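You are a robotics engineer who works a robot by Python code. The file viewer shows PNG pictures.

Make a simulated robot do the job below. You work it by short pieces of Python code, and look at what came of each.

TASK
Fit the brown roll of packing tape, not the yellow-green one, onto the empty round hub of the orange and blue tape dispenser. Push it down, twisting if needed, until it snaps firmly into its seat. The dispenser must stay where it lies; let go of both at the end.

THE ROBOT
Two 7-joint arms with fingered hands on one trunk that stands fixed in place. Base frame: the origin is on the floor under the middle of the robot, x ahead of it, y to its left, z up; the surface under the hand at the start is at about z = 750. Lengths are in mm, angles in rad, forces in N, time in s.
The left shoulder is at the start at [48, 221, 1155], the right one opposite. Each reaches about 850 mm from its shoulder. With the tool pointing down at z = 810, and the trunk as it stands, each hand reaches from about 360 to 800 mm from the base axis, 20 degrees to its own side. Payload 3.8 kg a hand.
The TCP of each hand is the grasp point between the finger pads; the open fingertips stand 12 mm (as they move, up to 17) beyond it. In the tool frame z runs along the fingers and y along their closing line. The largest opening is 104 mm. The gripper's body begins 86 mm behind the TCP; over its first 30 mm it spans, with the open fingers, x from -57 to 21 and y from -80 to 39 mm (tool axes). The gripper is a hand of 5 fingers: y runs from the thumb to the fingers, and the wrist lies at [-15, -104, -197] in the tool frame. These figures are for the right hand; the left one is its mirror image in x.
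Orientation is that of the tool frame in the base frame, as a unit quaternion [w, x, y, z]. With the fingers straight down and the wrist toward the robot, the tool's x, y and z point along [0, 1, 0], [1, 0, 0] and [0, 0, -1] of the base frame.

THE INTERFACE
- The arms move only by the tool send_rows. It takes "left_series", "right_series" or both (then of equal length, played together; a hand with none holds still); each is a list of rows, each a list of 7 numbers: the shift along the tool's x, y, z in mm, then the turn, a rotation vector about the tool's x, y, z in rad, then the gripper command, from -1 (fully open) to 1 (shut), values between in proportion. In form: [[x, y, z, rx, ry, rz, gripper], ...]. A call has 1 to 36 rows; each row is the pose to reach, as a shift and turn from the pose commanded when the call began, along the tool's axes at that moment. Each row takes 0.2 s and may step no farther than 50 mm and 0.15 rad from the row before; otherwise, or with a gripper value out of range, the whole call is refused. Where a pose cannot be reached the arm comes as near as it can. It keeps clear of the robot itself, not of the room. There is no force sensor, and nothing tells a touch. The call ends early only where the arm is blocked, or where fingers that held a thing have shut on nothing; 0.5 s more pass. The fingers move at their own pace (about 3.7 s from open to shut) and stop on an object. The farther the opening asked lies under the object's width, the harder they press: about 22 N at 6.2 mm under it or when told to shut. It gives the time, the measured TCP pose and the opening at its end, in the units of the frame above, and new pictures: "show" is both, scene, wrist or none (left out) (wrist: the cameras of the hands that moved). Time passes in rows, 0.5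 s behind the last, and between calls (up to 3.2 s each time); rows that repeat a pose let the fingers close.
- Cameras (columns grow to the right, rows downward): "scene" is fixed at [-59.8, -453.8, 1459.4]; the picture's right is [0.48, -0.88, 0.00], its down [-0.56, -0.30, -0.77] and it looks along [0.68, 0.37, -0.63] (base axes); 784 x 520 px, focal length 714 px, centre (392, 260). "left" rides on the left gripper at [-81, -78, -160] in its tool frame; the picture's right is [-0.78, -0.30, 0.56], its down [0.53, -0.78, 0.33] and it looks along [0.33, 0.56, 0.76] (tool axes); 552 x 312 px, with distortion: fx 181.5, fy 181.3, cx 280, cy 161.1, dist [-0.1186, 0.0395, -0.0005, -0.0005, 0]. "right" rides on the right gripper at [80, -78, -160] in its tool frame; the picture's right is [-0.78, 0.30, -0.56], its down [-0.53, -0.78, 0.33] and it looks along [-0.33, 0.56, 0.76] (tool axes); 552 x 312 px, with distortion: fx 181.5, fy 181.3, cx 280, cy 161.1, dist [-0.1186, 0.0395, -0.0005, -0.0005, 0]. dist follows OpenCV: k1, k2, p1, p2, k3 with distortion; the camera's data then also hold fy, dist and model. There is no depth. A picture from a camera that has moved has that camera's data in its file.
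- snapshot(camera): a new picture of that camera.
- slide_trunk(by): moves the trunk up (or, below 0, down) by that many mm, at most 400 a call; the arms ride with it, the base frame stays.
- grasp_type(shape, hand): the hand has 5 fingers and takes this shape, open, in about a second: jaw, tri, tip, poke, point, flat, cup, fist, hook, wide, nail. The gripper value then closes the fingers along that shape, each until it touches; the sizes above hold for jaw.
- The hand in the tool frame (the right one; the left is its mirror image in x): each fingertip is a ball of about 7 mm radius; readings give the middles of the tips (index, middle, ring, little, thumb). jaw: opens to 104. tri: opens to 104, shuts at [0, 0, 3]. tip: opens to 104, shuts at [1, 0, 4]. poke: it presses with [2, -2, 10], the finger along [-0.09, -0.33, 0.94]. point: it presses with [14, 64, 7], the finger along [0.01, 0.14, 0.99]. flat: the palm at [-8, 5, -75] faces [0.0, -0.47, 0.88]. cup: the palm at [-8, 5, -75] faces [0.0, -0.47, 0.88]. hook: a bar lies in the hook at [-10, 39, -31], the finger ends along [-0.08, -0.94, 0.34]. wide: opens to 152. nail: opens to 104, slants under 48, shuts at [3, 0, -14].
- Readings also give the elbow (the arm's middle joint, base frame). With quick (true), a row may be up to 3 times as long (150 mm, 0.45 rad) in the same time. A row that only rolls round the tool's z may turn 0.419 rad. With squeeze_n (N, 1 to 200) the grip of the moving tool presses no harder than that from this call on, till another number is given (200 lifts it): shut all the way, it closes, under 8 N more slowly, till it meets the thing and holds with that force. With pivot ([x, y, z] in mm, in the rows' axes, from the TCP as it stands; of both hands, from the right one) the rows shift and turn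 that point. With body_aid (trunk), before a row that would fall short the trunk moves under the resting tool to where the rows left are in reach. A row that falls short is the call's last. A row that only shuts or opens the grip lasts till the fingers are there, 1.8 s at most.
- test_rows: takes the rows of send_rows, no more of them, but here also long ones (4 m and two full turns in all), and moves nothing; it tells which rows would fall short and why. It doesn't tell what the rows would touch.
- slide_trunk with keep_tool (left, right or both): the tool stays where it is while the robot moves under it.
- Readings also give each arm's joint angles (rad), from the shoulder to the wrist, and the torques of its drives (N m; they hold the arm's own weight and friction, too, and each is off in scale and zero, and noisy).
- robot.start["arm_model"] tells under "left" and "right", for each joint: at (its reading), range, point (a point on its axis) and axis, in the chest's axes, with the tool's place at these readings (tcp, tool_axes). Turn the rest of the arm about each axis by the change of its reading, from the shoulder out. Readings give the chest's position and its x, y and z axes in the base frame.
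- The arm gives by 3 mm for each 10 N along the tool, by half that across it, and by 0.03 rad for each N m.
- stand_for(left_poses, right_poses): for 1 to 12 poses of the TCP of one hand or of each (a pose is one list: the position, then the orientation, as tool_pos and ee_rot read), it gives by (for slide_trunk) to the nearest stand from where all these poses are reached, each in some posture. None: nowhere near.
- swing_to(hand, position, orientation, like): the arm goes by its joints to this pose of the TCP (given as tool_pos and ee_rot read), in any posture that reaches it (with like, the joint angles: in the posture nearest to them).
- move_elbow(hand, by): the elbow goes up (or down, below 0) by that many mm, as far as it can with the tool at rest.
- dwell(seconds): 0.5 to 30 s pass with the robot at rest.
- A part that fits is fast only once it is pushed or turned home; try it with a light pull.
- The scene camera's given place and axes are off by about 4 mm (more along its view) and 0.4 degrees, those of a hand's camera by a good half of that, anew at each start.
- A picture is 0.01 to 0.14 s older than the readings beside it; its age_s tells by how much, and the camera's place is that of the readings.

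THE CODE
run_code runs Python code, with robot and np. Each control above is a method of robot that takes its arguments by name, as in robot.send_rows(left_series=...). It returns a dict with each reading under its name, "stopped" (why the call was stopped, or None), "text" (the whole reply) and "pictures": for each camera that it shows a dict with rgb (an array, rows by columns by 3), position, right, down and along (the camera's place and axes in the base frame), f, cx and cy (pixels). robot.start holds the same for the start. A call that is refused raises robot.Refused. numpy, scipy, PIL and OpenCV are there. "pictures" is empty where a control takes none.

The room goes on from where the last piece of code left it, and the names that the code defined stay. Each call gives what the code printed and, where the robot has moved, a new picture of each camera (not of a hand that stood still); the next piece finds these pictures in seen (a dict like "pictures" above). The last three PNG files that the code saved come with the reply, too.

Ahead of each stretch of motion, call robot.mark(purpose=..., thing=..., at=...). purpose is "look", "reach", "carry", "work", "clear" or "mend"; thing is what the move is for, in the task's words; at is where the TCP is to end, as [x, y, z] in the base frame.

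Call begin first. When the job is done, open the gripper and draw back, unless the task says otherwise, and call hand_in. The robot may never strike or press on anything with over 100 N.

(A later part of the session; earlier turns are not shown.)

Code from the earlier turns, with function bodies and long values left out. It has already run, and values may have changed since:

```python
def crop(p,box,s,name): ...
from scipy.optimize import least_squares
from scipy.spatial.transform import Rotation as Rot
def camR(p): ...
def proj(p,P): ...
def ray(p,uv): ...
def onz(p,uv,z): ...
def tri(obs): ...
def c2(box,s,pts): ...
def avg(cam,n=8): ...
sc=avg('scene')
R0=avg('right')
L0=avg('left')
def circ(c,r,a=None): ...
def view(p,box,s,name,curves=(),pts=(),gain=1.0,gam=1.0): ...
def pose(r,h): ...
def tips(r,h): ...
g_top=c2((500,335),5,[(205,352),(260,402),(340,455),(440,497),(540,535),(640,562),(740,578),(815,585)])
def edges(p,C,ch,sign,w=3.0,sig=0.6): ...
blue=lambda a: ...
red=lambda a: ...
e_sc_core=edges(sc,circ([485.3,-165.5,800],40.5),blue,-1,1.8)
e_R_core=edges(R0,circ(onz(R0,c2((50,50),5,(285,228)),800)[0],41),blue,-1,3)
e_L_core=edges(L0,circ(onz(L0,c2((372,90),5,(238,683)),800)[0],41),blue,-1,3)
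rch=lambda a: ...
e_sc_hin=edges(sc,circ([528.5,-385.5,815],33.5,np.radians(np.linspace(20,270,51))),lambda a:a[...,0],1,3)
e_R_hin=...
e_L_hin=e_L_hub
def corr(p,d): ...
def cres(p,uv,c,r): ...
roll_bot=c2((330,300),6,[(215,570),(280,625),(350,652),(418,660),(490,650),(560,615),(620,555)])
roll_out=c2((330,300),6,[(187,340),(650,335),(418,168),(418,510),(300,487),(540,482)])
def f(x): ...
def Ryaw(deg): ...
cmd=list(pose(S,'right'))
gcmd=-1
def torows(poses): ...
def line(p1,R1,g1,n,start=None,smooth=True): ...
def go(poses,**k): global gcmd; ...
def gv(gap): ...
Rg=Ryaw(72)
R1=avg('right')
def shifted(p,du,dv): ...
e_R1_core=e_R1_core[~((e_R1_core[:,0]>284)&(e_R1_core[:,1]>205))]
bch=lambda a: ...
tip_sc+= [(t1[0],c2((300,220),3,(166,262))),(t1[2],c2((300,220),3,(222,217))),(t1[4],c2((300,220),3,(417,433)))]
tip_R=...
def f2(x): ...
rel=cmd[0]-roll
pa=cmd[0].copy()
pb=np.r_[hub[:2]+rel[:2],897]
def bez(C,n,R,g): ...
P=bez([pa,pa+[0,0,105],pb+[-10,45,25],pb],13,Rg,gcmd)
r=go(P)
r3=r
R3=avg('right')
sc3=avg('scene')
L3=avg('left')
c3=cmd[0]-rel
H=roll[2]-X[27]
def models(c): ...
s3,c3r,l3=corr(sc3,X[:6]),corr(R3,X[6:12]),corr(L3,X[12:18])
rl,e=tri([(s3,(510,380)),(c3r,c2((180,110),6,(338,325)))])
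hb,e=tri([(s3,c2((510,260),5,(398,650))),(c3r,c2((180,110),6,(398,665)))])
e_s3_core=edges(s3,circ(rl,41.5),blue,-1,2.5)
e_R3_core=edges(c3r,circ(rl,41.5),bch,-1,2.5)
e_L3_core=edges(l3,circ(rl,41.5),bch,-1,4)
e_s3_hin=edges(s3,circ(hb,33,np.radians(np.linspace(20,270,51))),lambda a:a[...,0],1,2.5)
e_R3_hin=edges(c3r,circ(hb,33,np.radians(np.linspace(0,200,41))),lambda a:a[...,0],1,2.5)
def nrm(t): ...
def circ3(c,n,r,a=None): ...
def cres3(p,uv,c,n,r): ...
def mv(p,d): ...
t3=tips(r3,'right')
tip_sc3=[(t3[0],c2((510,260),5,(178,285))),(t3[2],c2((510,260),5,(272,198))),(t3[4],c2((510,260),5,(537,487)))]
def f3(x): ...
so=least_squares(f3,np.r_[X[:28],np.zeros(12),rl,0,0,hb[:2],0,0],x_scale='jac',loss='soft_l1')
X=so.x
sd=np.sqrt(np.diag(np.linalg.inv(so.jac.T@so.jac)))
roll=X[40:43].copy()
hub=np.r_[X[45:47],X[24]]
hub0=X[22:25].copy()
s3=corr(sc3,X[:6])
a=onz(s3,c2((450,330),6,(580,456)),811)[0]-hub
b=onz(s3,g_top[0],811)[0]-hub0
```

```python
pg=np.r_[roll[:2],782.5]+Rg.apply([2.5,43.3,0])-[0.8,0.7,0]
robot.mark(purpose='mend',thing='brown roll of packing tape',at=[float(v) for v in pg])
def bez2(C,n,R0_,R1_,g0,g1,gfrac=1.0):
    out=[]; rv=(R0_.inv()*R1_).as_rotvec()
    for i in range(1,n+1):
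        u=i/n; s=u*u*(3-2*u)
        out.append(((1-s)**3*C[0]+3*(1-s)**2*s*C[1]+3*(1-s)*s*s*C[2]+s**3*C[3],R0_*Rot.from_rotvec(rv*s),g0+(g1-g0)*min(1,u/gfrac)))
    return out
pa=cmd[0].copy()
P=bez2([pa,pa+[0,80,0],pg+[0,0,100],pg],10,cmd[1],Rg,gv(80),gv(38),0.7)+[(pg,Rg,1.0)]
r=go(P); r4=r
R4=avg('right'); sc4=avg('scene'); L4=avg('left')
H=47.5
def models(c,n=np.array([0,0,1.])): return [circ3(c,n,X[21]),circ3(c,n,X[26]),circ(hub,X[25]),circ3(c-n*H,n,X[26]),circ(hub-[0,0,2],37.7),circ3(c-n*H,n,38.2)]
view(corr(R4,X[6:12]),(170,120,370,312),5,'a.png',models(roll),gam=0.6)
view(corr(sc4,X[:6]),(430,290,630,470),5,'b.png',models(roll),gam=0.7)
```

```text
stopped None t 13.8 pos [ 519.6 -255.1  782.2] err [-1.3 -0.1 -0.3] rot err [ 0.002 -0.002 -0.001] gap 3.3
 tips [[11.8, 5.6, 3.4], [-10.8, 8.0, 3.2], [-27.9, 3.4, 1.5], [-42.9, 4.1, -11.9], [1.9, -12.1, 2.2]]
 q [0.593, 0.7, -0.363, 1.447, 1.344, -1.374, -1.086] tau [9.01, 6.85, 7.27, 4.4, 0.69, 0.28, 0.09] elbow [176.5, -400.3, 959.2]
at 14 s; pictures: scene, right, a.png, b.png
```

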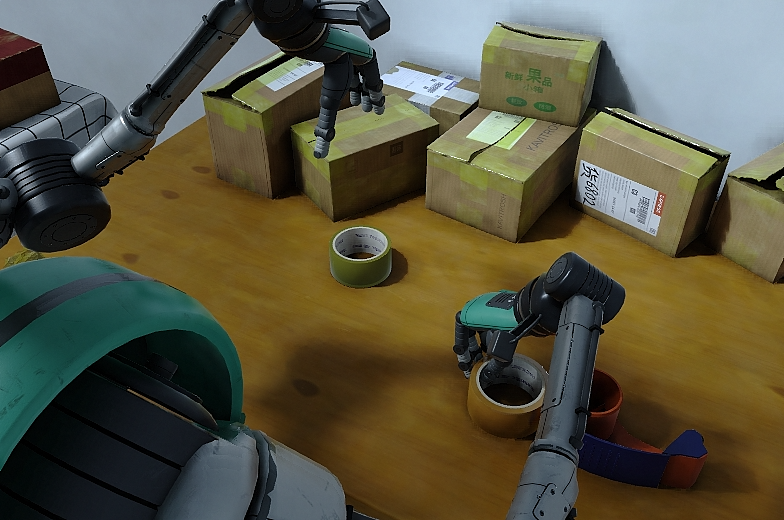

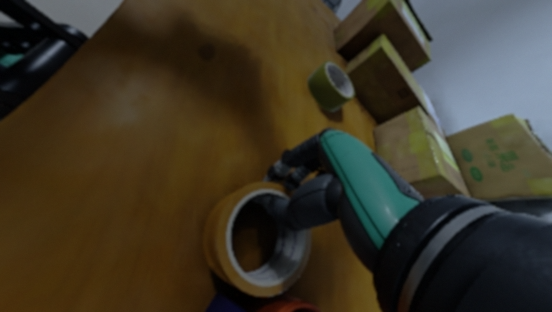

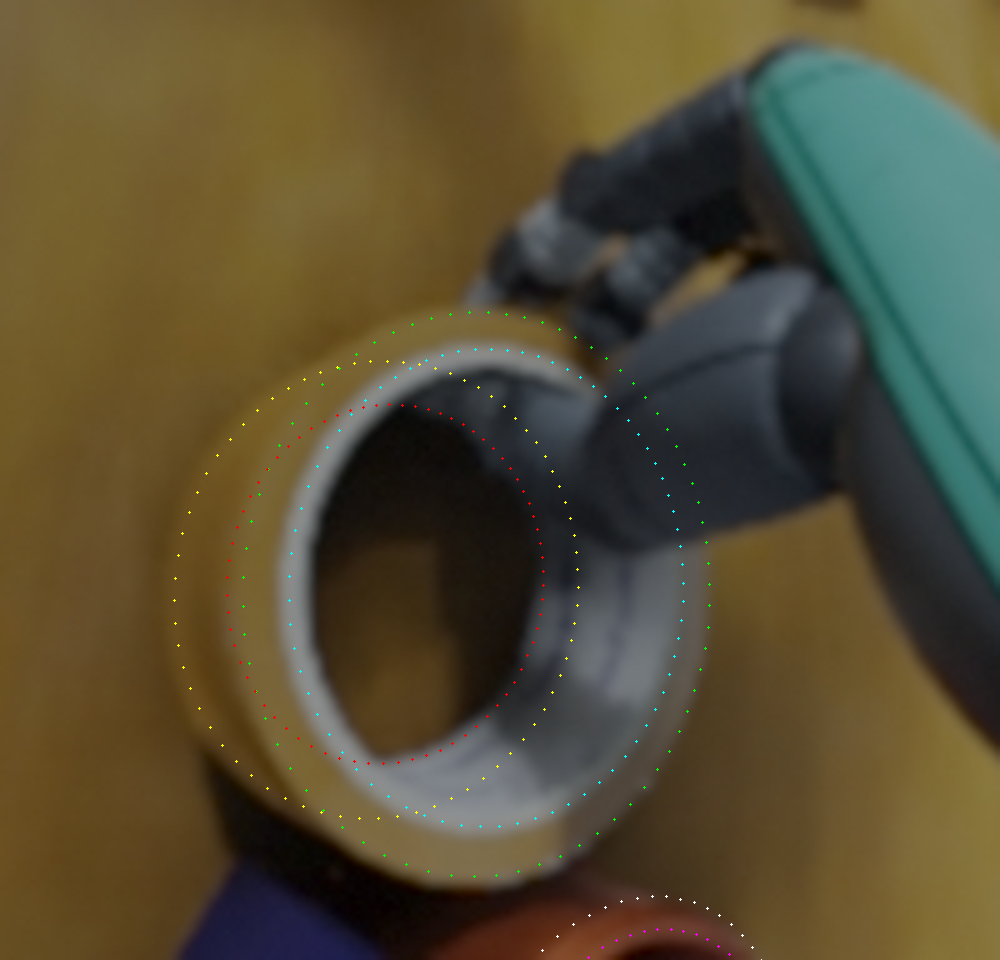

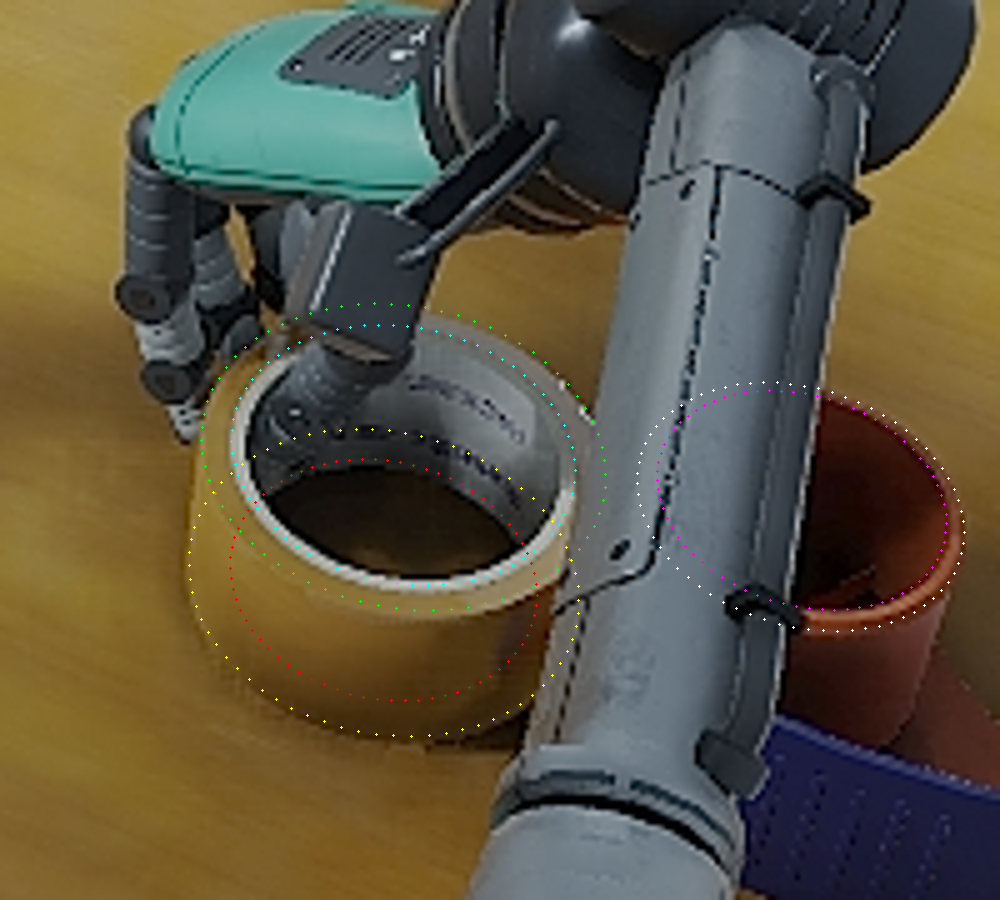

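```python
robot.mark(purpose='carry',thing='brown roll of packing tape onto the hub of the tape dispenser',at=[float(v) for v in np.r_[hub[:2],822]+Rg.apply([1,44,0])])
def fitroll(Rp,c0,n0,show=None,scp=None):
    c,n=np.array(c0,float),np.array(n0,float)
    for w in (5,2.5):
        a=np.radians(np.linspace(85,345,66))
        e1=edges(Rp,circ3(c,n,X[21],a),bch,-1,w)
        e2=edges(Rp,circ3(c-n*H,n,38.2,np.radians(np.linspace(-70,0,15))),blue,1,w)
        def g(x): return np.r_[cres3(Rp,e1,x[:3],nrm(x[3:5]),X[21])+X[47]]
        so=least_squares(g,np.r_[c,n[:2]/n[2]],loss='soft_l1',f_scale=0.3); c,n=so.x[:3],nrm(so.x[3:5])
    print('roll top',c,'n',n,'rms',np.sqrt(np.mean(so.fun**2)).round(2),'bottom',c-n*H,'bottom edge res',cres3(Rp,e2,c-n*H,n,38.2).round(1) if len(e2) else None)
    return c,n,e1,e2
c4,n4,e41,e42=fitroll(corr(R4,X[6:12]),roll,[0,0,1])
r=go(line(cmd[0]+[0,0,25],Rg,1.0,4)); r5=r
R5=avg('right'); sc5=avg('scene')
c5,n5,e51,e52=fitroll(corr(R5,X[6:12]),c4+[0,0,25],n4)
view(corr(R5,X[6:12]),(170,120,370,312),5,'a.png',models(c5,n5),[e51,e52],gam=0.6)
view(corr(sc5,X[:6]),(430,290,630,470),5,'b.png',models(c5,n5),gam=0.7)
```

```text
roll top [ 509.047 -296.506  797.333] n [0.033 0.006 0.999] rms 0.21 bottom [ 507.462 -296.795  749.86 ] bottom edge res [ 0.4  0.2  0.  -0.  -0.3 -0.5 -0.8 -0.9 -1.3 -1.2 -1.1 -1.  -0.9 -1.3 -1.5]
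stopped None t 15.1 pos [ 521.  -255.7  809. ] err [ 0.1 -0.7  1.5] rot err [ 0.002 -0.002 -0.001] gap 2.9
 tips [[6.8, 8.8, 4.6], [-10.8, 6.8, 4.0], [-26.7, 0.2, 0.2], [-42.9, 4.1, -11.9], [2.0, -11.9, 3.3]]
 q [0.618, 0.719, -0.349, 1.487, 1.36, -1.417, -1.042] tau [9.97, 6.86, 7.8, 4.28, 0.76, 0.37, 0.0] elbow [179.6, -405.7, 966.8]
roll top [ 509.998 -296.369  819.295] n [0.157 0.12  0.98 ] rms 0.92 bottom [ 502.526 -302.072  772.734] bottom edge res [ 0.1 -1.2  0.9  0.2 -0.9 -2.2  2.3]
at 15 s; pictures: scene, right, a.png, b.png
```

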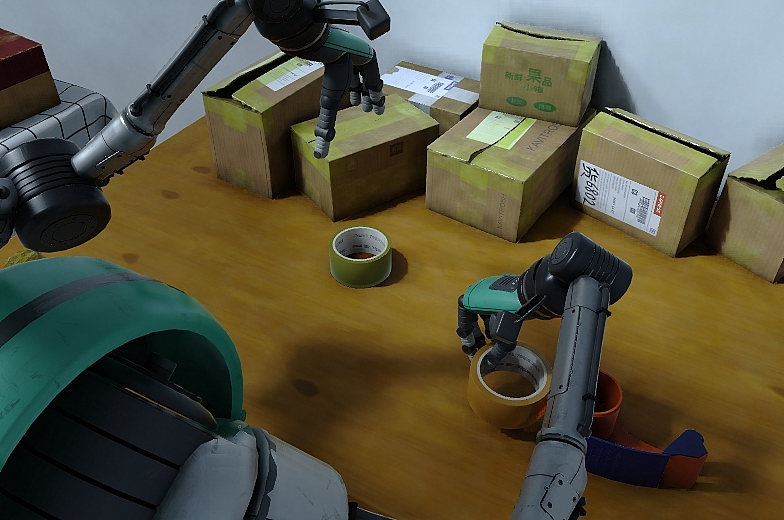

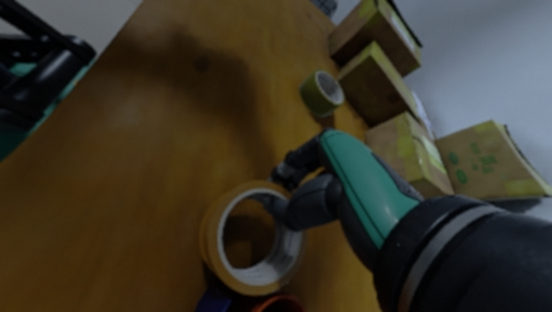

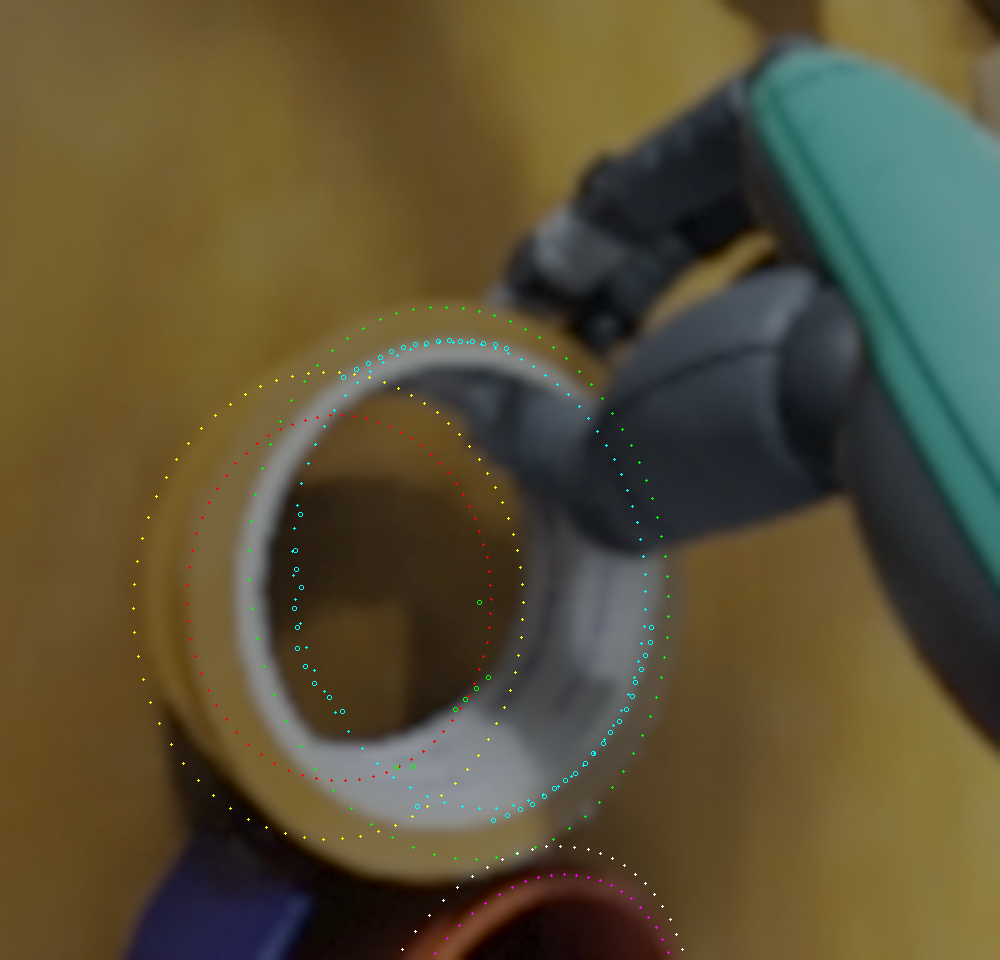

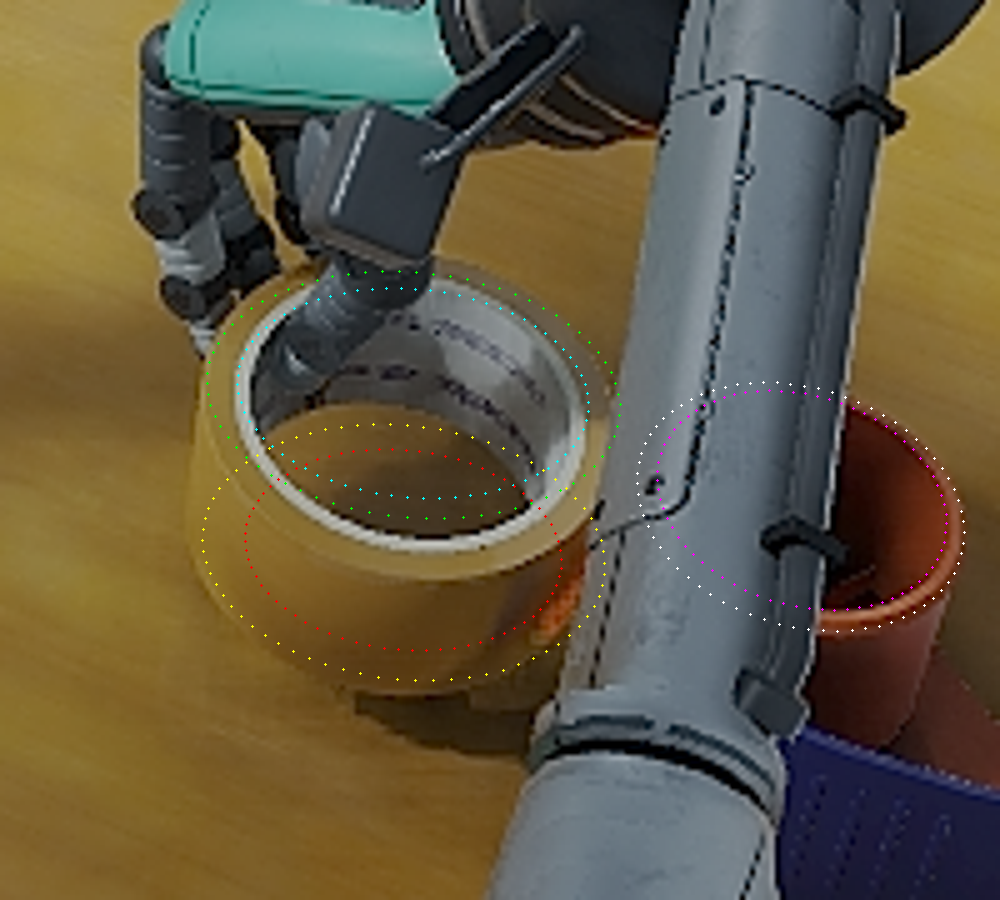

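```python
R5c=corr(R5,X[6:12]); s5=corr(sc5,X[:6])
m1=c2((170,120),5,[(450,340),(330,385),(255,480),(232,590),(262,715),(335,797),(440,830),(560,790),(635,695),(652,600),(540,365)])
m2=c2((430,290),5,[(235,395),(265,322),(270,485),(350,538),(440,552),(530,520),(585,430),(555,345),(470,290)])
def g(x): return np.r_[cres3(R5c,m1,x[:3],nrm(x[3:5]),X[21])+X[47],cres3(s5,m2,x[:3],nrm(x[3:5]),X[21])]
so=least_squares(g,np.r_[505,-293,815,0,-.1]); print(so.x,so.fun.round(1))
def arc(a,b,n): return np.radians(np.linspace(a,b,n))
def fitroll(Rp,sp,c0,n0,sarc=(100,275),ws=(3,2),wsc=1.0):
    c,n=np.array(c0,float),np.array(n0,float)
    for w in ws:
        e1=edges(Rp,circ3(c,n,X[21],arc(80,335,64)),bch,-1,w)
        e2=edges(Rp,circ3(c-n*H,n,38.0,arc(-105,-55,12)),blue,1,w)
        e3=edges(Rp,circ3(c,n,38.0,arc(90,215,30)),blue,1,w)
        e4=edges(sp,circ3(c,n,X[21],arc(*sarc,45)),blue,-1,w) if sp else None
        def g(x):
            c,n=x[:3],nrm(x[3:5])
            o=[cres3(Rp,e1,c,n,X[21])+X[47],cres3(Rp,e2,c-n*H,n,x[5]),cres3(Rp,e3,c,n,x[5])-0.3,[(x[5]-38)/0.3]]
            if sp: o+=[wsc*cres3(sp,e4,c+x[6:9],n,X[21])]
            return np.concatenate(o+[x[6:9]/0.7])
        so=least_squares(g,np.r_[c,n[:2]/n[2],38,0,0,0],loss='soft_l1',f_scale=0.5); c,n=so.x[:3],nrm(so.x[3:5])
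    print('roll top',c,'n',n,'tilt',np.degrees(np.arccos(n[2])).round(1),'rms',np.sqrt(np.mean(so.fun**2)).round(2),'bottom',c-n*H,'rin, scene off',so.x[5:])
    return c,n,[e1,e2,e3],[e4]
c5,n5,ea,eb=fitroll(R5c,s5,so.x[:3],nrm(so.x[3:5]),(100,370))
view(R5c,(170,120,370,312),5,'a.png',models(c5,n5),ea,gam=0.6)
view(s5,(430,290,630,470),5,'b.png',models(c5,n5),eb,gam=0.7)
p,R=pose(r5,'right'); ct5=R.inv().apply(c5-p); nt5=R.inv().apply(n5); print('in tool',ct5,nt5)
T=tips(r5,'right')-c5; print('tip depth',-(T@n5),'radius',np.linalg.norm(T-np.outer(T@n5,n5),axis=1))
c4,n4,_,_=fitroll(corr(R4,X[6:12]),corr(sc4,X[:6]),c4,n4)
T=tips(r4,'right')-c4; print('before: tip depth',-(T@n4),'radius',np.linalg.norm(T-np.outer(T@n4,n4),axis=1))
```

```text
[ 504.114 -298.772  819.707   -0.057    0.012] [-0.2  0.8  0.5  0.3 -0.1 -0.3 -0.5 -0.6 -0.6  0.8 -0.2 -0.5 -0.9 -0.4 -0.5 -0.5  0.6  0.9  0.4  0.4]
roll top [ 504.779 -299.375  820.472] n [-0.05  -0.059  0.997] tilt 4.5 rms 0.25 bottom [ 507.161 -296.555  773.116] rin, scene off [37.84  -1.203  1.296 -0.204]
in tool [  1.864 -46.525 -11.582] [ 0.028 -0.07  -0.997]
tip depth [19.856 19.605 15.794  4.448 17.25 ] radius [54.34  53.502 53.745 67.432 33.509]
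roll top [ 509.309 -296.499  797.275] n [ 0.014 -0.005  1.   ] tilt 0.8 rms 0.24 bottom [ 508.644 -296.275  749.78 ] rin, scene off [37.816 -0.831 -0.308 -0.739]
before: tip depth [18.706 18.129 16.158  2.512 17.381] radius [50.311 51.188 52.357 61.347 30.812]
at 15 s; pictures: a.png, b.png
```

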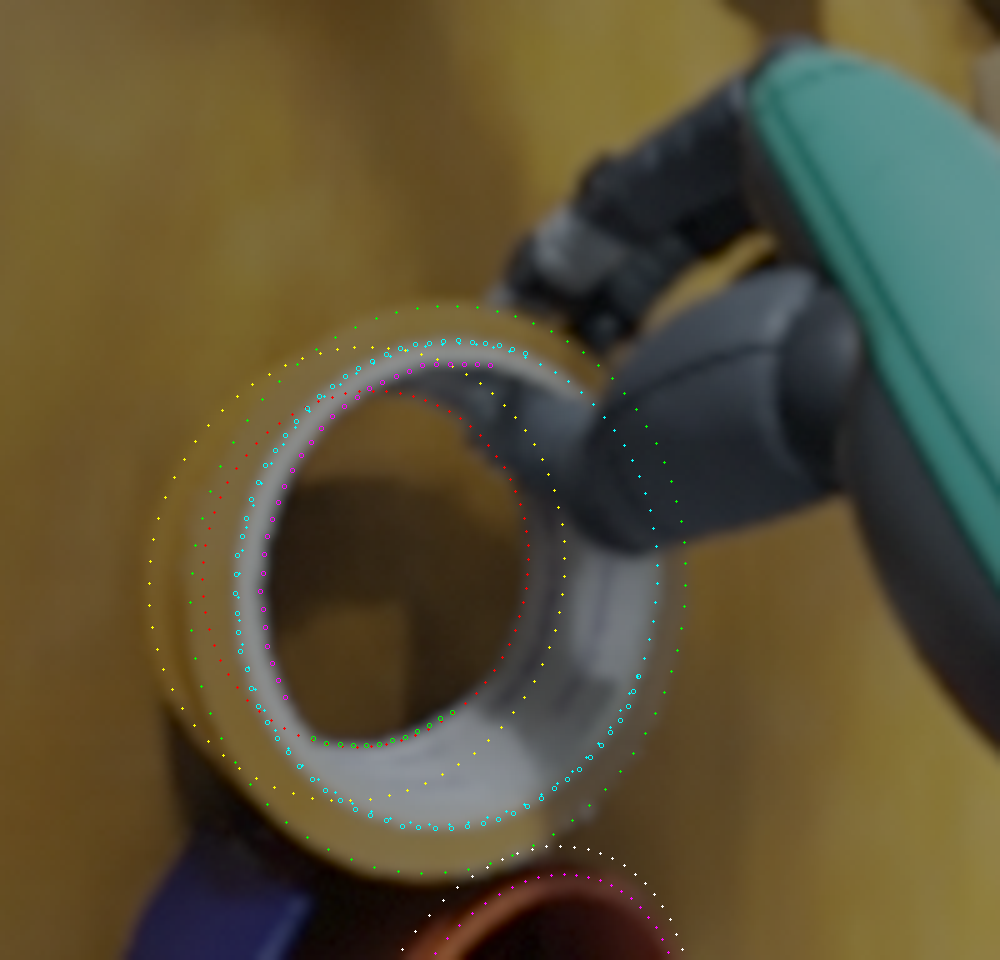

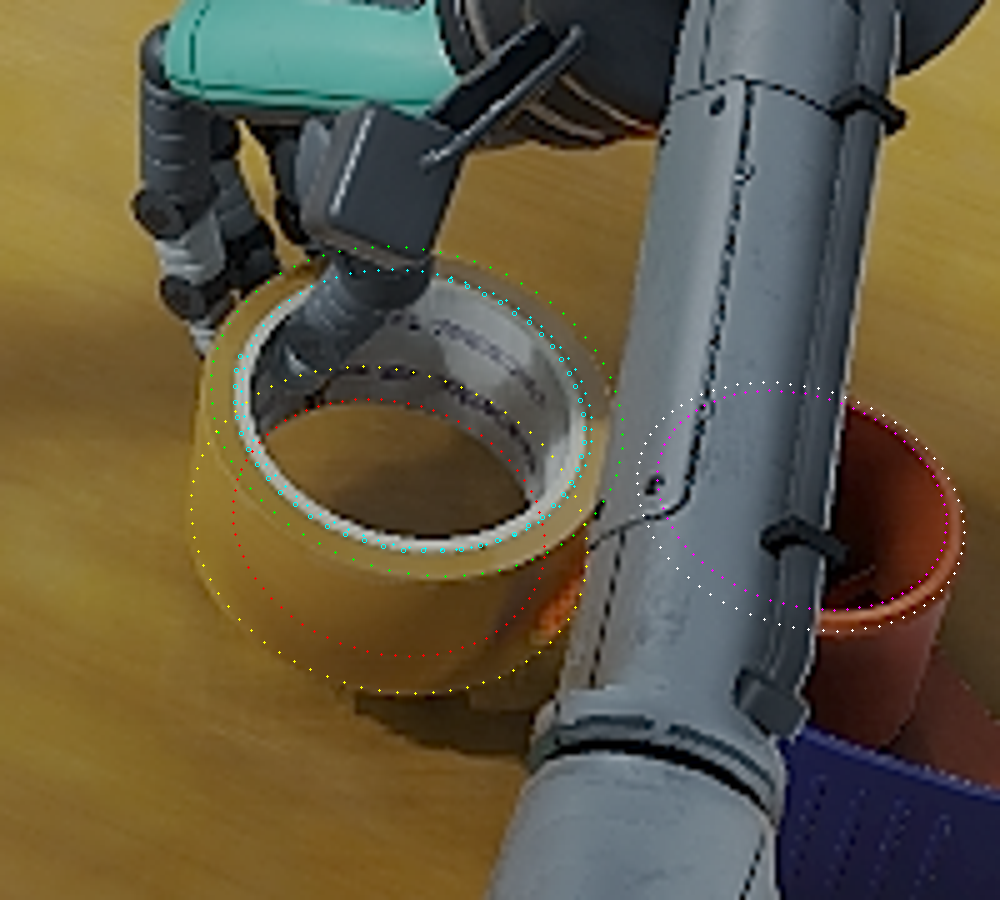

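```python
def level(n):
    ax=np.cross(n,[0,0,1.]); s=np.linalg.norm(ax); return Rot.from_rotvec(ax/s*np.arcsin(s))
def rollpath(b0,Q,B,g=1.0,fr=None):
    # b0: roll bottom centre now; B: list of its places; Q: levelling turn about it
    out=[]; rv=Q.as_rotvec()
    for i,b in enumerate(B):
        s=(i+1)/len(B) if fr is None else fr[i]; q=Rot.from_rotvec(rv*s)
        out.append((b+q.apply(cmd[0]-b0),q*cmd[1],g))
    return out
b5=c5-n5*H; bt=hub+[0,0,22]
B=[p for p,_,_ in bez([b5,b5+[-3,10,75],bt+[-14,55,14],bt],12,None,0)]
print(np.array(B).round(1))
P=rollpath(b5,level(n5),B)
print(robot.test_rows(right_series=torows(P))['text'])
r=go(P); r6=r
R6=avg('right'); sc6=avg('scene'); L6=avg('left')
R6c=corr(R6,X[6:12]); s6=corr(sc6,X[:6]); L6c=corr(L6,X[12:18])
p,R=pose(r6,'right')
c6,n6,ea,eb=fitroll(R6c,s6,p+R.apply(ct5),R.apply(nt5),(100,370),ws=(4,3,2))
print('in tool',R.inv().apply(c6-p),R.inv().apply(n6))
view(R6c,(170,140,350,312),6,'a.png',models(c6,n6),ea,gam=0.6)
view(s6,(510,290,690,470),6,'b.png',models(c6,n6),eb,gam=0.7)
view(L6c,(432,70,552,200),8,'c.png',models(c6,n6),gam=0.6)
```

```text
[[ 507.  -296.   777.5]
 [ 506.8 -295.2  788.5]
 [ 507.  -295.7  802.7]
 [ 508.1 -299.   816.6]
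 [ 510.3 -306.1  827.7]
 [ 513.7 -317.   834.7]
 [ 517.8 -330.9  837.6]
 [ 522.2 -346.4  837.3]
 [ 526.4 -361.4  835.2]
 [ 529.9 -374.2  832.5]
 [ 532.1 -383.   830.4]
 [ 533.  -386.3  829.6]]
every row is in reach
right fingertips at the last pose, as now bent (base frame): [[544.0, -333.0, 857.0], [561.0, -339.0, 857.0], [574.0, -351.0, 861.0], [591.0, -351.0, 872.0], [543.0, -353.0, 860.0]]
stopped None t 18.0 pos [ 549.5 -342.9  861.1] err [ 1.1 -0.1  0.4] rot err [ 0.001 -0.    -0.001] gap 2.8
 tips [[5.9, 7.5, 3.9], [-9.8, 6.7, 4.6], [-27.0, -0.7, -0.8], [-42.9, 4.1, -11.9], [1.1, -12.1, 2.4]]
 q [0.869, 0.754, -0.363, 1.21, 1.372, -1.618, -1.168] tau [10.67, 6.87, 7.38, 4.01, 0.67, 0.25, 0.07] elbow [216.7, -412.5, 1010.9]
roll top [ 531.246 -383.403  876.332] n [-0.027  0.035  0.999] tilt 2.6 rms 0.4 bottom [ 532.53  -385.082  828.879] rin, scene off [37.8   -0.561 -0.323 -0.178]
in tool [  5.181 -45.138 -11.894] [ 0.066 -0.046 -0.997]
at 18 s; pictures: scene, right, a.png, b.png, c.png
```

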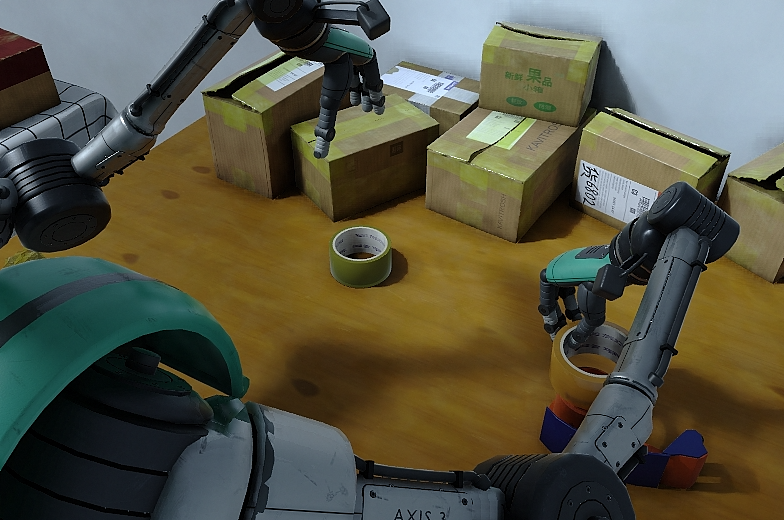

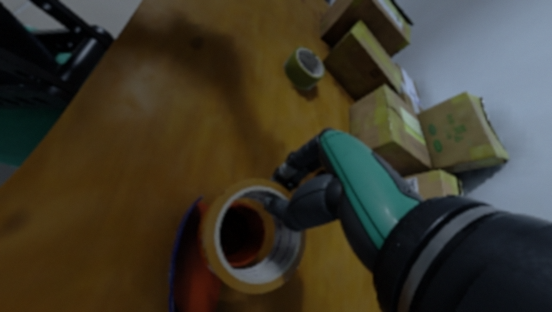

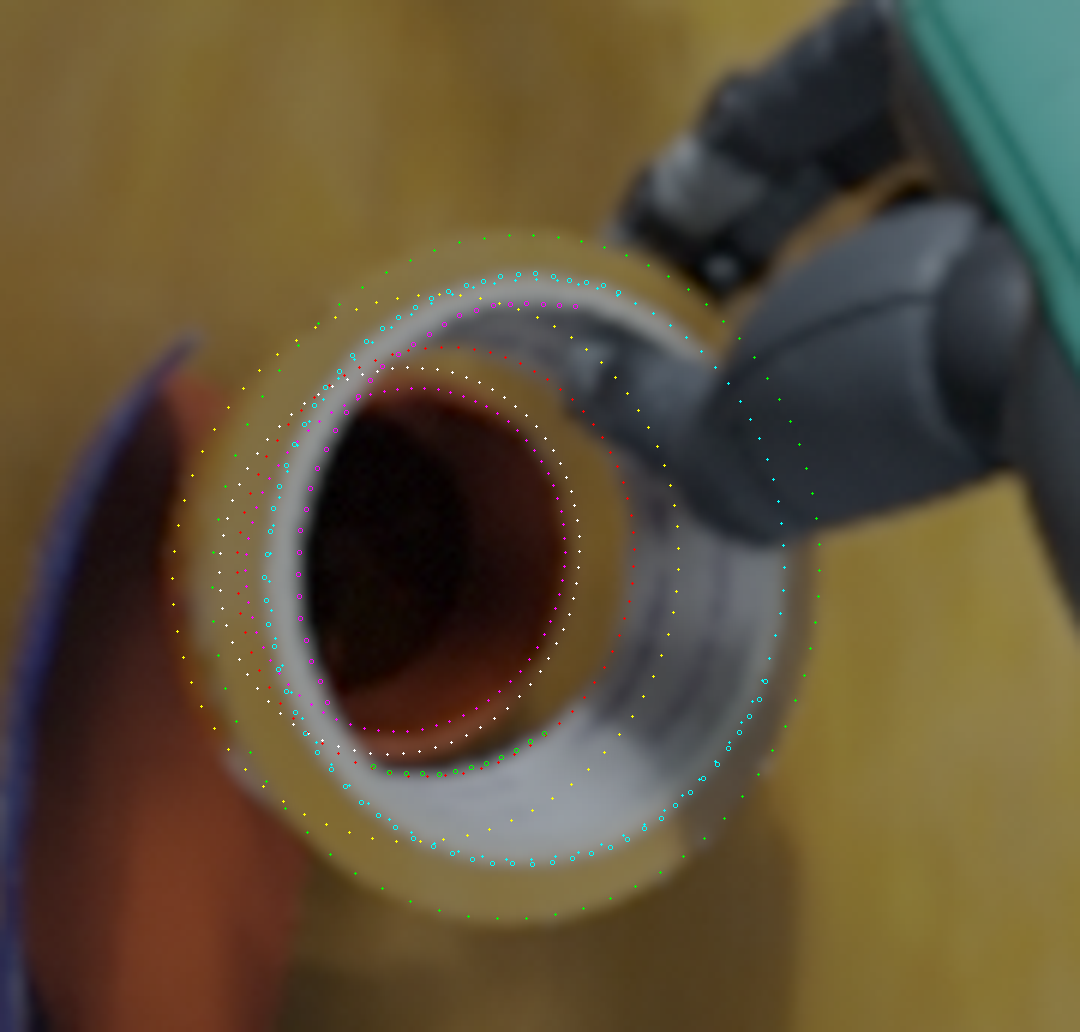

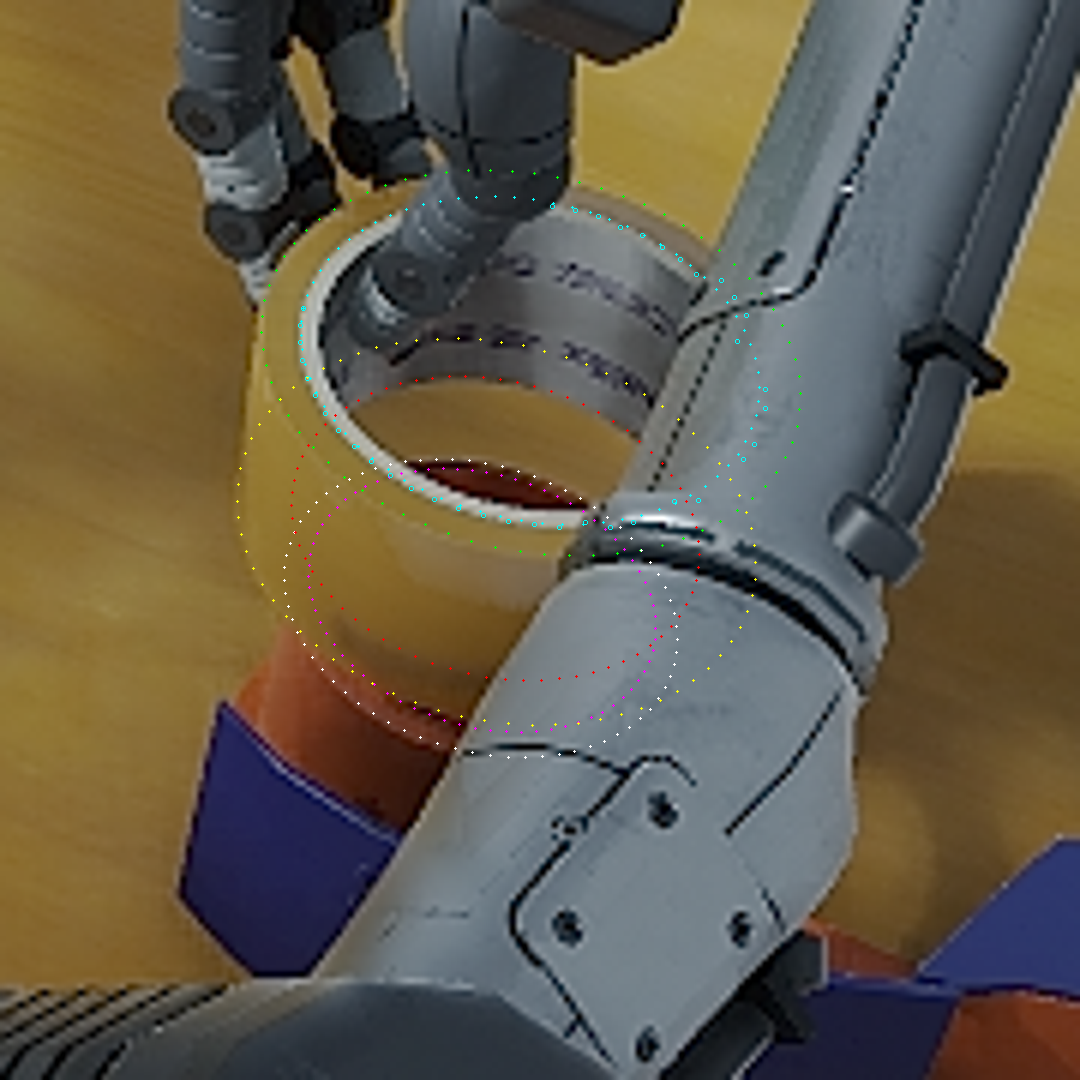

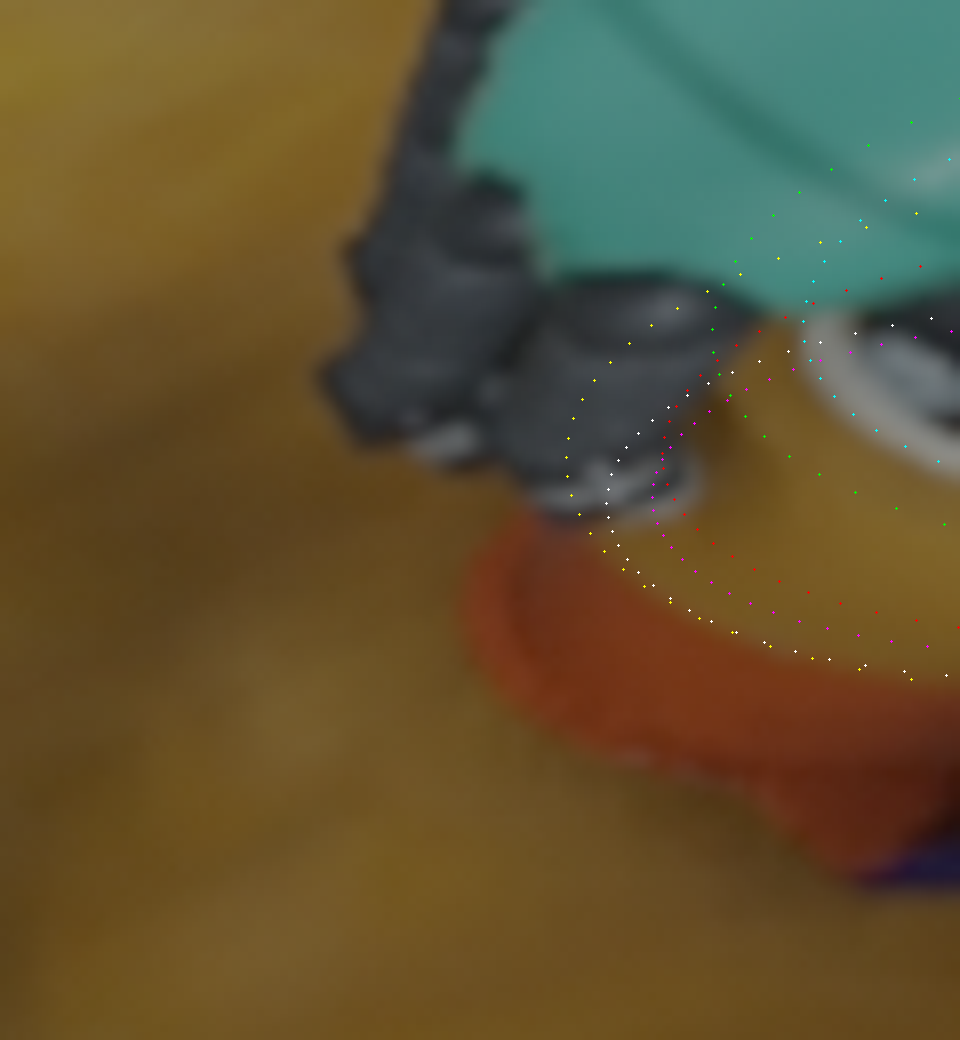

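```python
hue=lambda a:a[...,0]-1.45*a[...,1]
def fitroll2(Rp,sp,c0,n0,sarcs=((105,225),(-5,35)),ws=(3,2),barc=(-105,20),bottom=True):
    c,n=np.array(c0,float),np.array(n0,float)
    for w in ws:
        e1=edges(Rp,circ3(c,n,X[21],arc(80,335,64)),bch,-1,w)
        e2=edges(Rp,circ3(c-n*H,n,38.0,arc(barc[0],-25,20)),bch,1,w) if bottom else np.zeros((0,2))
        e3=edges(Rp,circ3(c,n,38.0,arc(130,215,24)),blue,1,w)
        e4=np.vstack([edges(sp,circ3(c,n,X[21],arc(a,b,int((b-a)/4))),blue,-1,w).reshape(-1,2) for a,b in sarcs])
        e5=edges(sp,circ3(c-n*H,n,38,arc(-5,75,20)),bch,1,w) if bottom else np.zeros((0,2))
        def g(x):
            c,n=x[:3],nrm(x[3:5])
            o=[cres3(Rp,e1,c,n,X[21])+X[47],cres3(Rp,e3,c,n,x[5])-0.3,[(x[5]-38)/0.3],cres3(sp,e4,c+x[6:9],n,X[21])]
            if bottom: o+=[cres3(Rp,e2,c-n*H,n,x[5]),cres3(sp,e5,c-n*H+x[6:9],n,x[5])]
            return np.concatenate(o+[x[6:9]/0.7])
        so=least_squares(g,np.r_[c,n[:2]/n[2],38,0,0,0],loss='soft_l1',f_scale=0.5); c,n=so.x[:3],nrm(so.x[3:5])
    print('roll top',c,'n',n,'tilt',np.degrees(np.arccos(n[2])).round(1),'rms',np.sqrt(np.mean(so.fun**2)).round(2),'bottom',c-n*H,'rin, scene off',so.x[5:])
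    return c,n,[e1,e2,e3],[e4,e5]
def fithub(Rp,h0,a=(-100,110)):
    e=edges(Rp,circ(h0-[0,0,1.5],37.3,arc(*a,50)),hue,-1,2.5)
    for free in (0,1):
        so=least_squares(lambda x:np.r_[cres(Rp,e,[x[0],x[1],h0[2]-1.5],x[2]),(x[2]-37.3)*(0 if free else 50)],np.r_[h0[:2],37.3],loss='soft_l1',f_scale=0.4)
        print('hub',so.x,np.sqrt(np.mean(so.fun**2)).round(2))
    return so.x,e
c6,n6,ea,eb=fitroll2(R6c,s6,c6,n6)
h6,eh=fithub(R6c,hub)
print('earlier view'); fithub(corr(R3,X[6:12]),hub,(-10,80)); fithub(corr(sc3,X[:6]),hub,(-80,95))
view(R6c,(190,165,310,300),8,'a.png',models(c6,n6),ea+[eh],gam=0.6)
```

```text
roll top [ 531.249 -383.396  876.172] n [-0.033  0.034  0.999] tilt 2.7 rms 0.34 bottom [ 532.818 -385.01   828.726] rin, scene off [37.676 -0.262  0.034 -0.161]
hub [ 531.658 -387.491   37.301] 0.74
hub [ 530.612 -387.816   38.179] 0.69
earlier view
hub [ 533.101 -384.443   37.3  ] 0.36
hub [ 530.367 -386.15    40.205] 0.33
hub [ 531.033 -386.433   37.3  ] 0.91
hub [ 531.898 -386.581   36.579] 0.94
at 18 s; pictures: a.png
```

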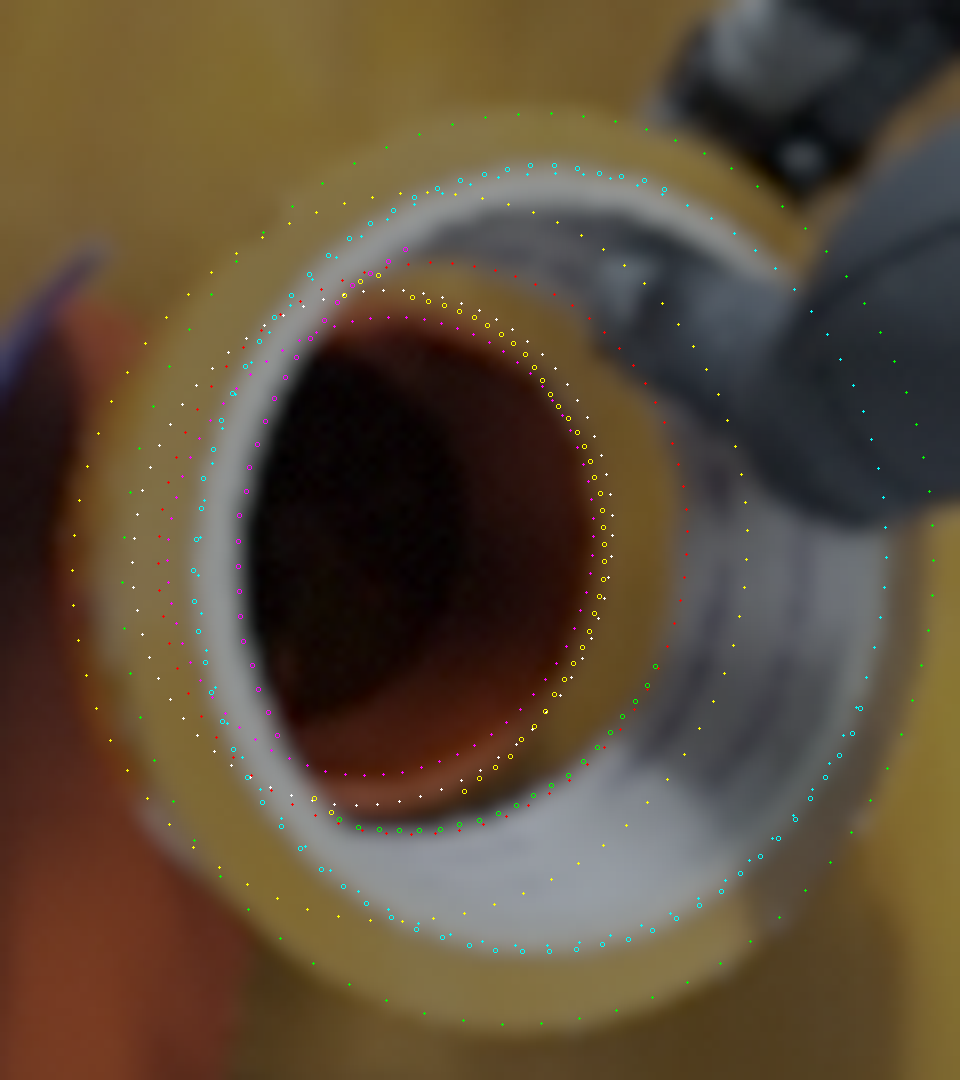

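```python
b6=c6-n6*H; bt=np.array([532.6,-387.0,hub[2]+3.5])
fr=[(lambda s:s*s*(3-2*s))((i+1)/4) for i in range(4)]
p,R=pose(r6,'right'); ct6,nt6=R.inv().apply(c6-p),R.inv().apply(n6)
r=go(rollpath(b6,level(n6),[b6+(bt-b6)*s for s in fr],fr=fr)); r7=r
R7=avg('right'); sc7=avg('scene')
R7c=corr(R7,X[6:12]); s7=corr(sc7,X[:6])
p,R=pose(r7,'right')
c7,n7,ea,eb=fitroll2(R7c,s7,p+R.apply(ct6),R.apply(nt6),ws=(3,2,2))
print('in tool',R.inv().apply(c7-p),R.inv().apply(n7))
view(R7c,(190,165,310,300),8,'a.png',models(c7,n7),gam=0.6)
view(s7,(520,310,670,460),7,'b.png',models(c7,n7),eb,gam=0.7)
view(R7c,(190,165,310,300),8,'c.png',gam=0.6)
```

```text
stopped None t 19.2 pos [ 549.3 -347.2  845.1] err [ 0.  -1.3  1.2] rot err [-0.    -0.002 -0.001] gap 2.5
 tips [[6.6, 7.7, 3.4], [-10.7, 7.3, 3.9], [-27.0, -0.7, -0.8], [-42.9, 4.1, -11.9], [-0.1, -12.3, 1.5]]
 q [0.888, 0.726, -0.37, 1.108, 1.382, -1.627, -1.216] tau [10.95, 7.17, 6.74, 4.38, 0.74, 0.12, 0.08] elbow [223.7, -408.6, 1010.1]
roll top [ 534.085 -388.388  859.238] n [ 0.019 -0.02   1.   ] tilt 1.6 rms 0.28 bottom [ 533.177 -387.45   811.756] rin, scene off [37.798 -0.419  0.562 -0.295]
in tool [  2.668 -44.514 -11.8  ] [ 0.045 -0.062 -0.997]
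at 19 s; pictures: scene, right, a.png, b.png, c.png
```

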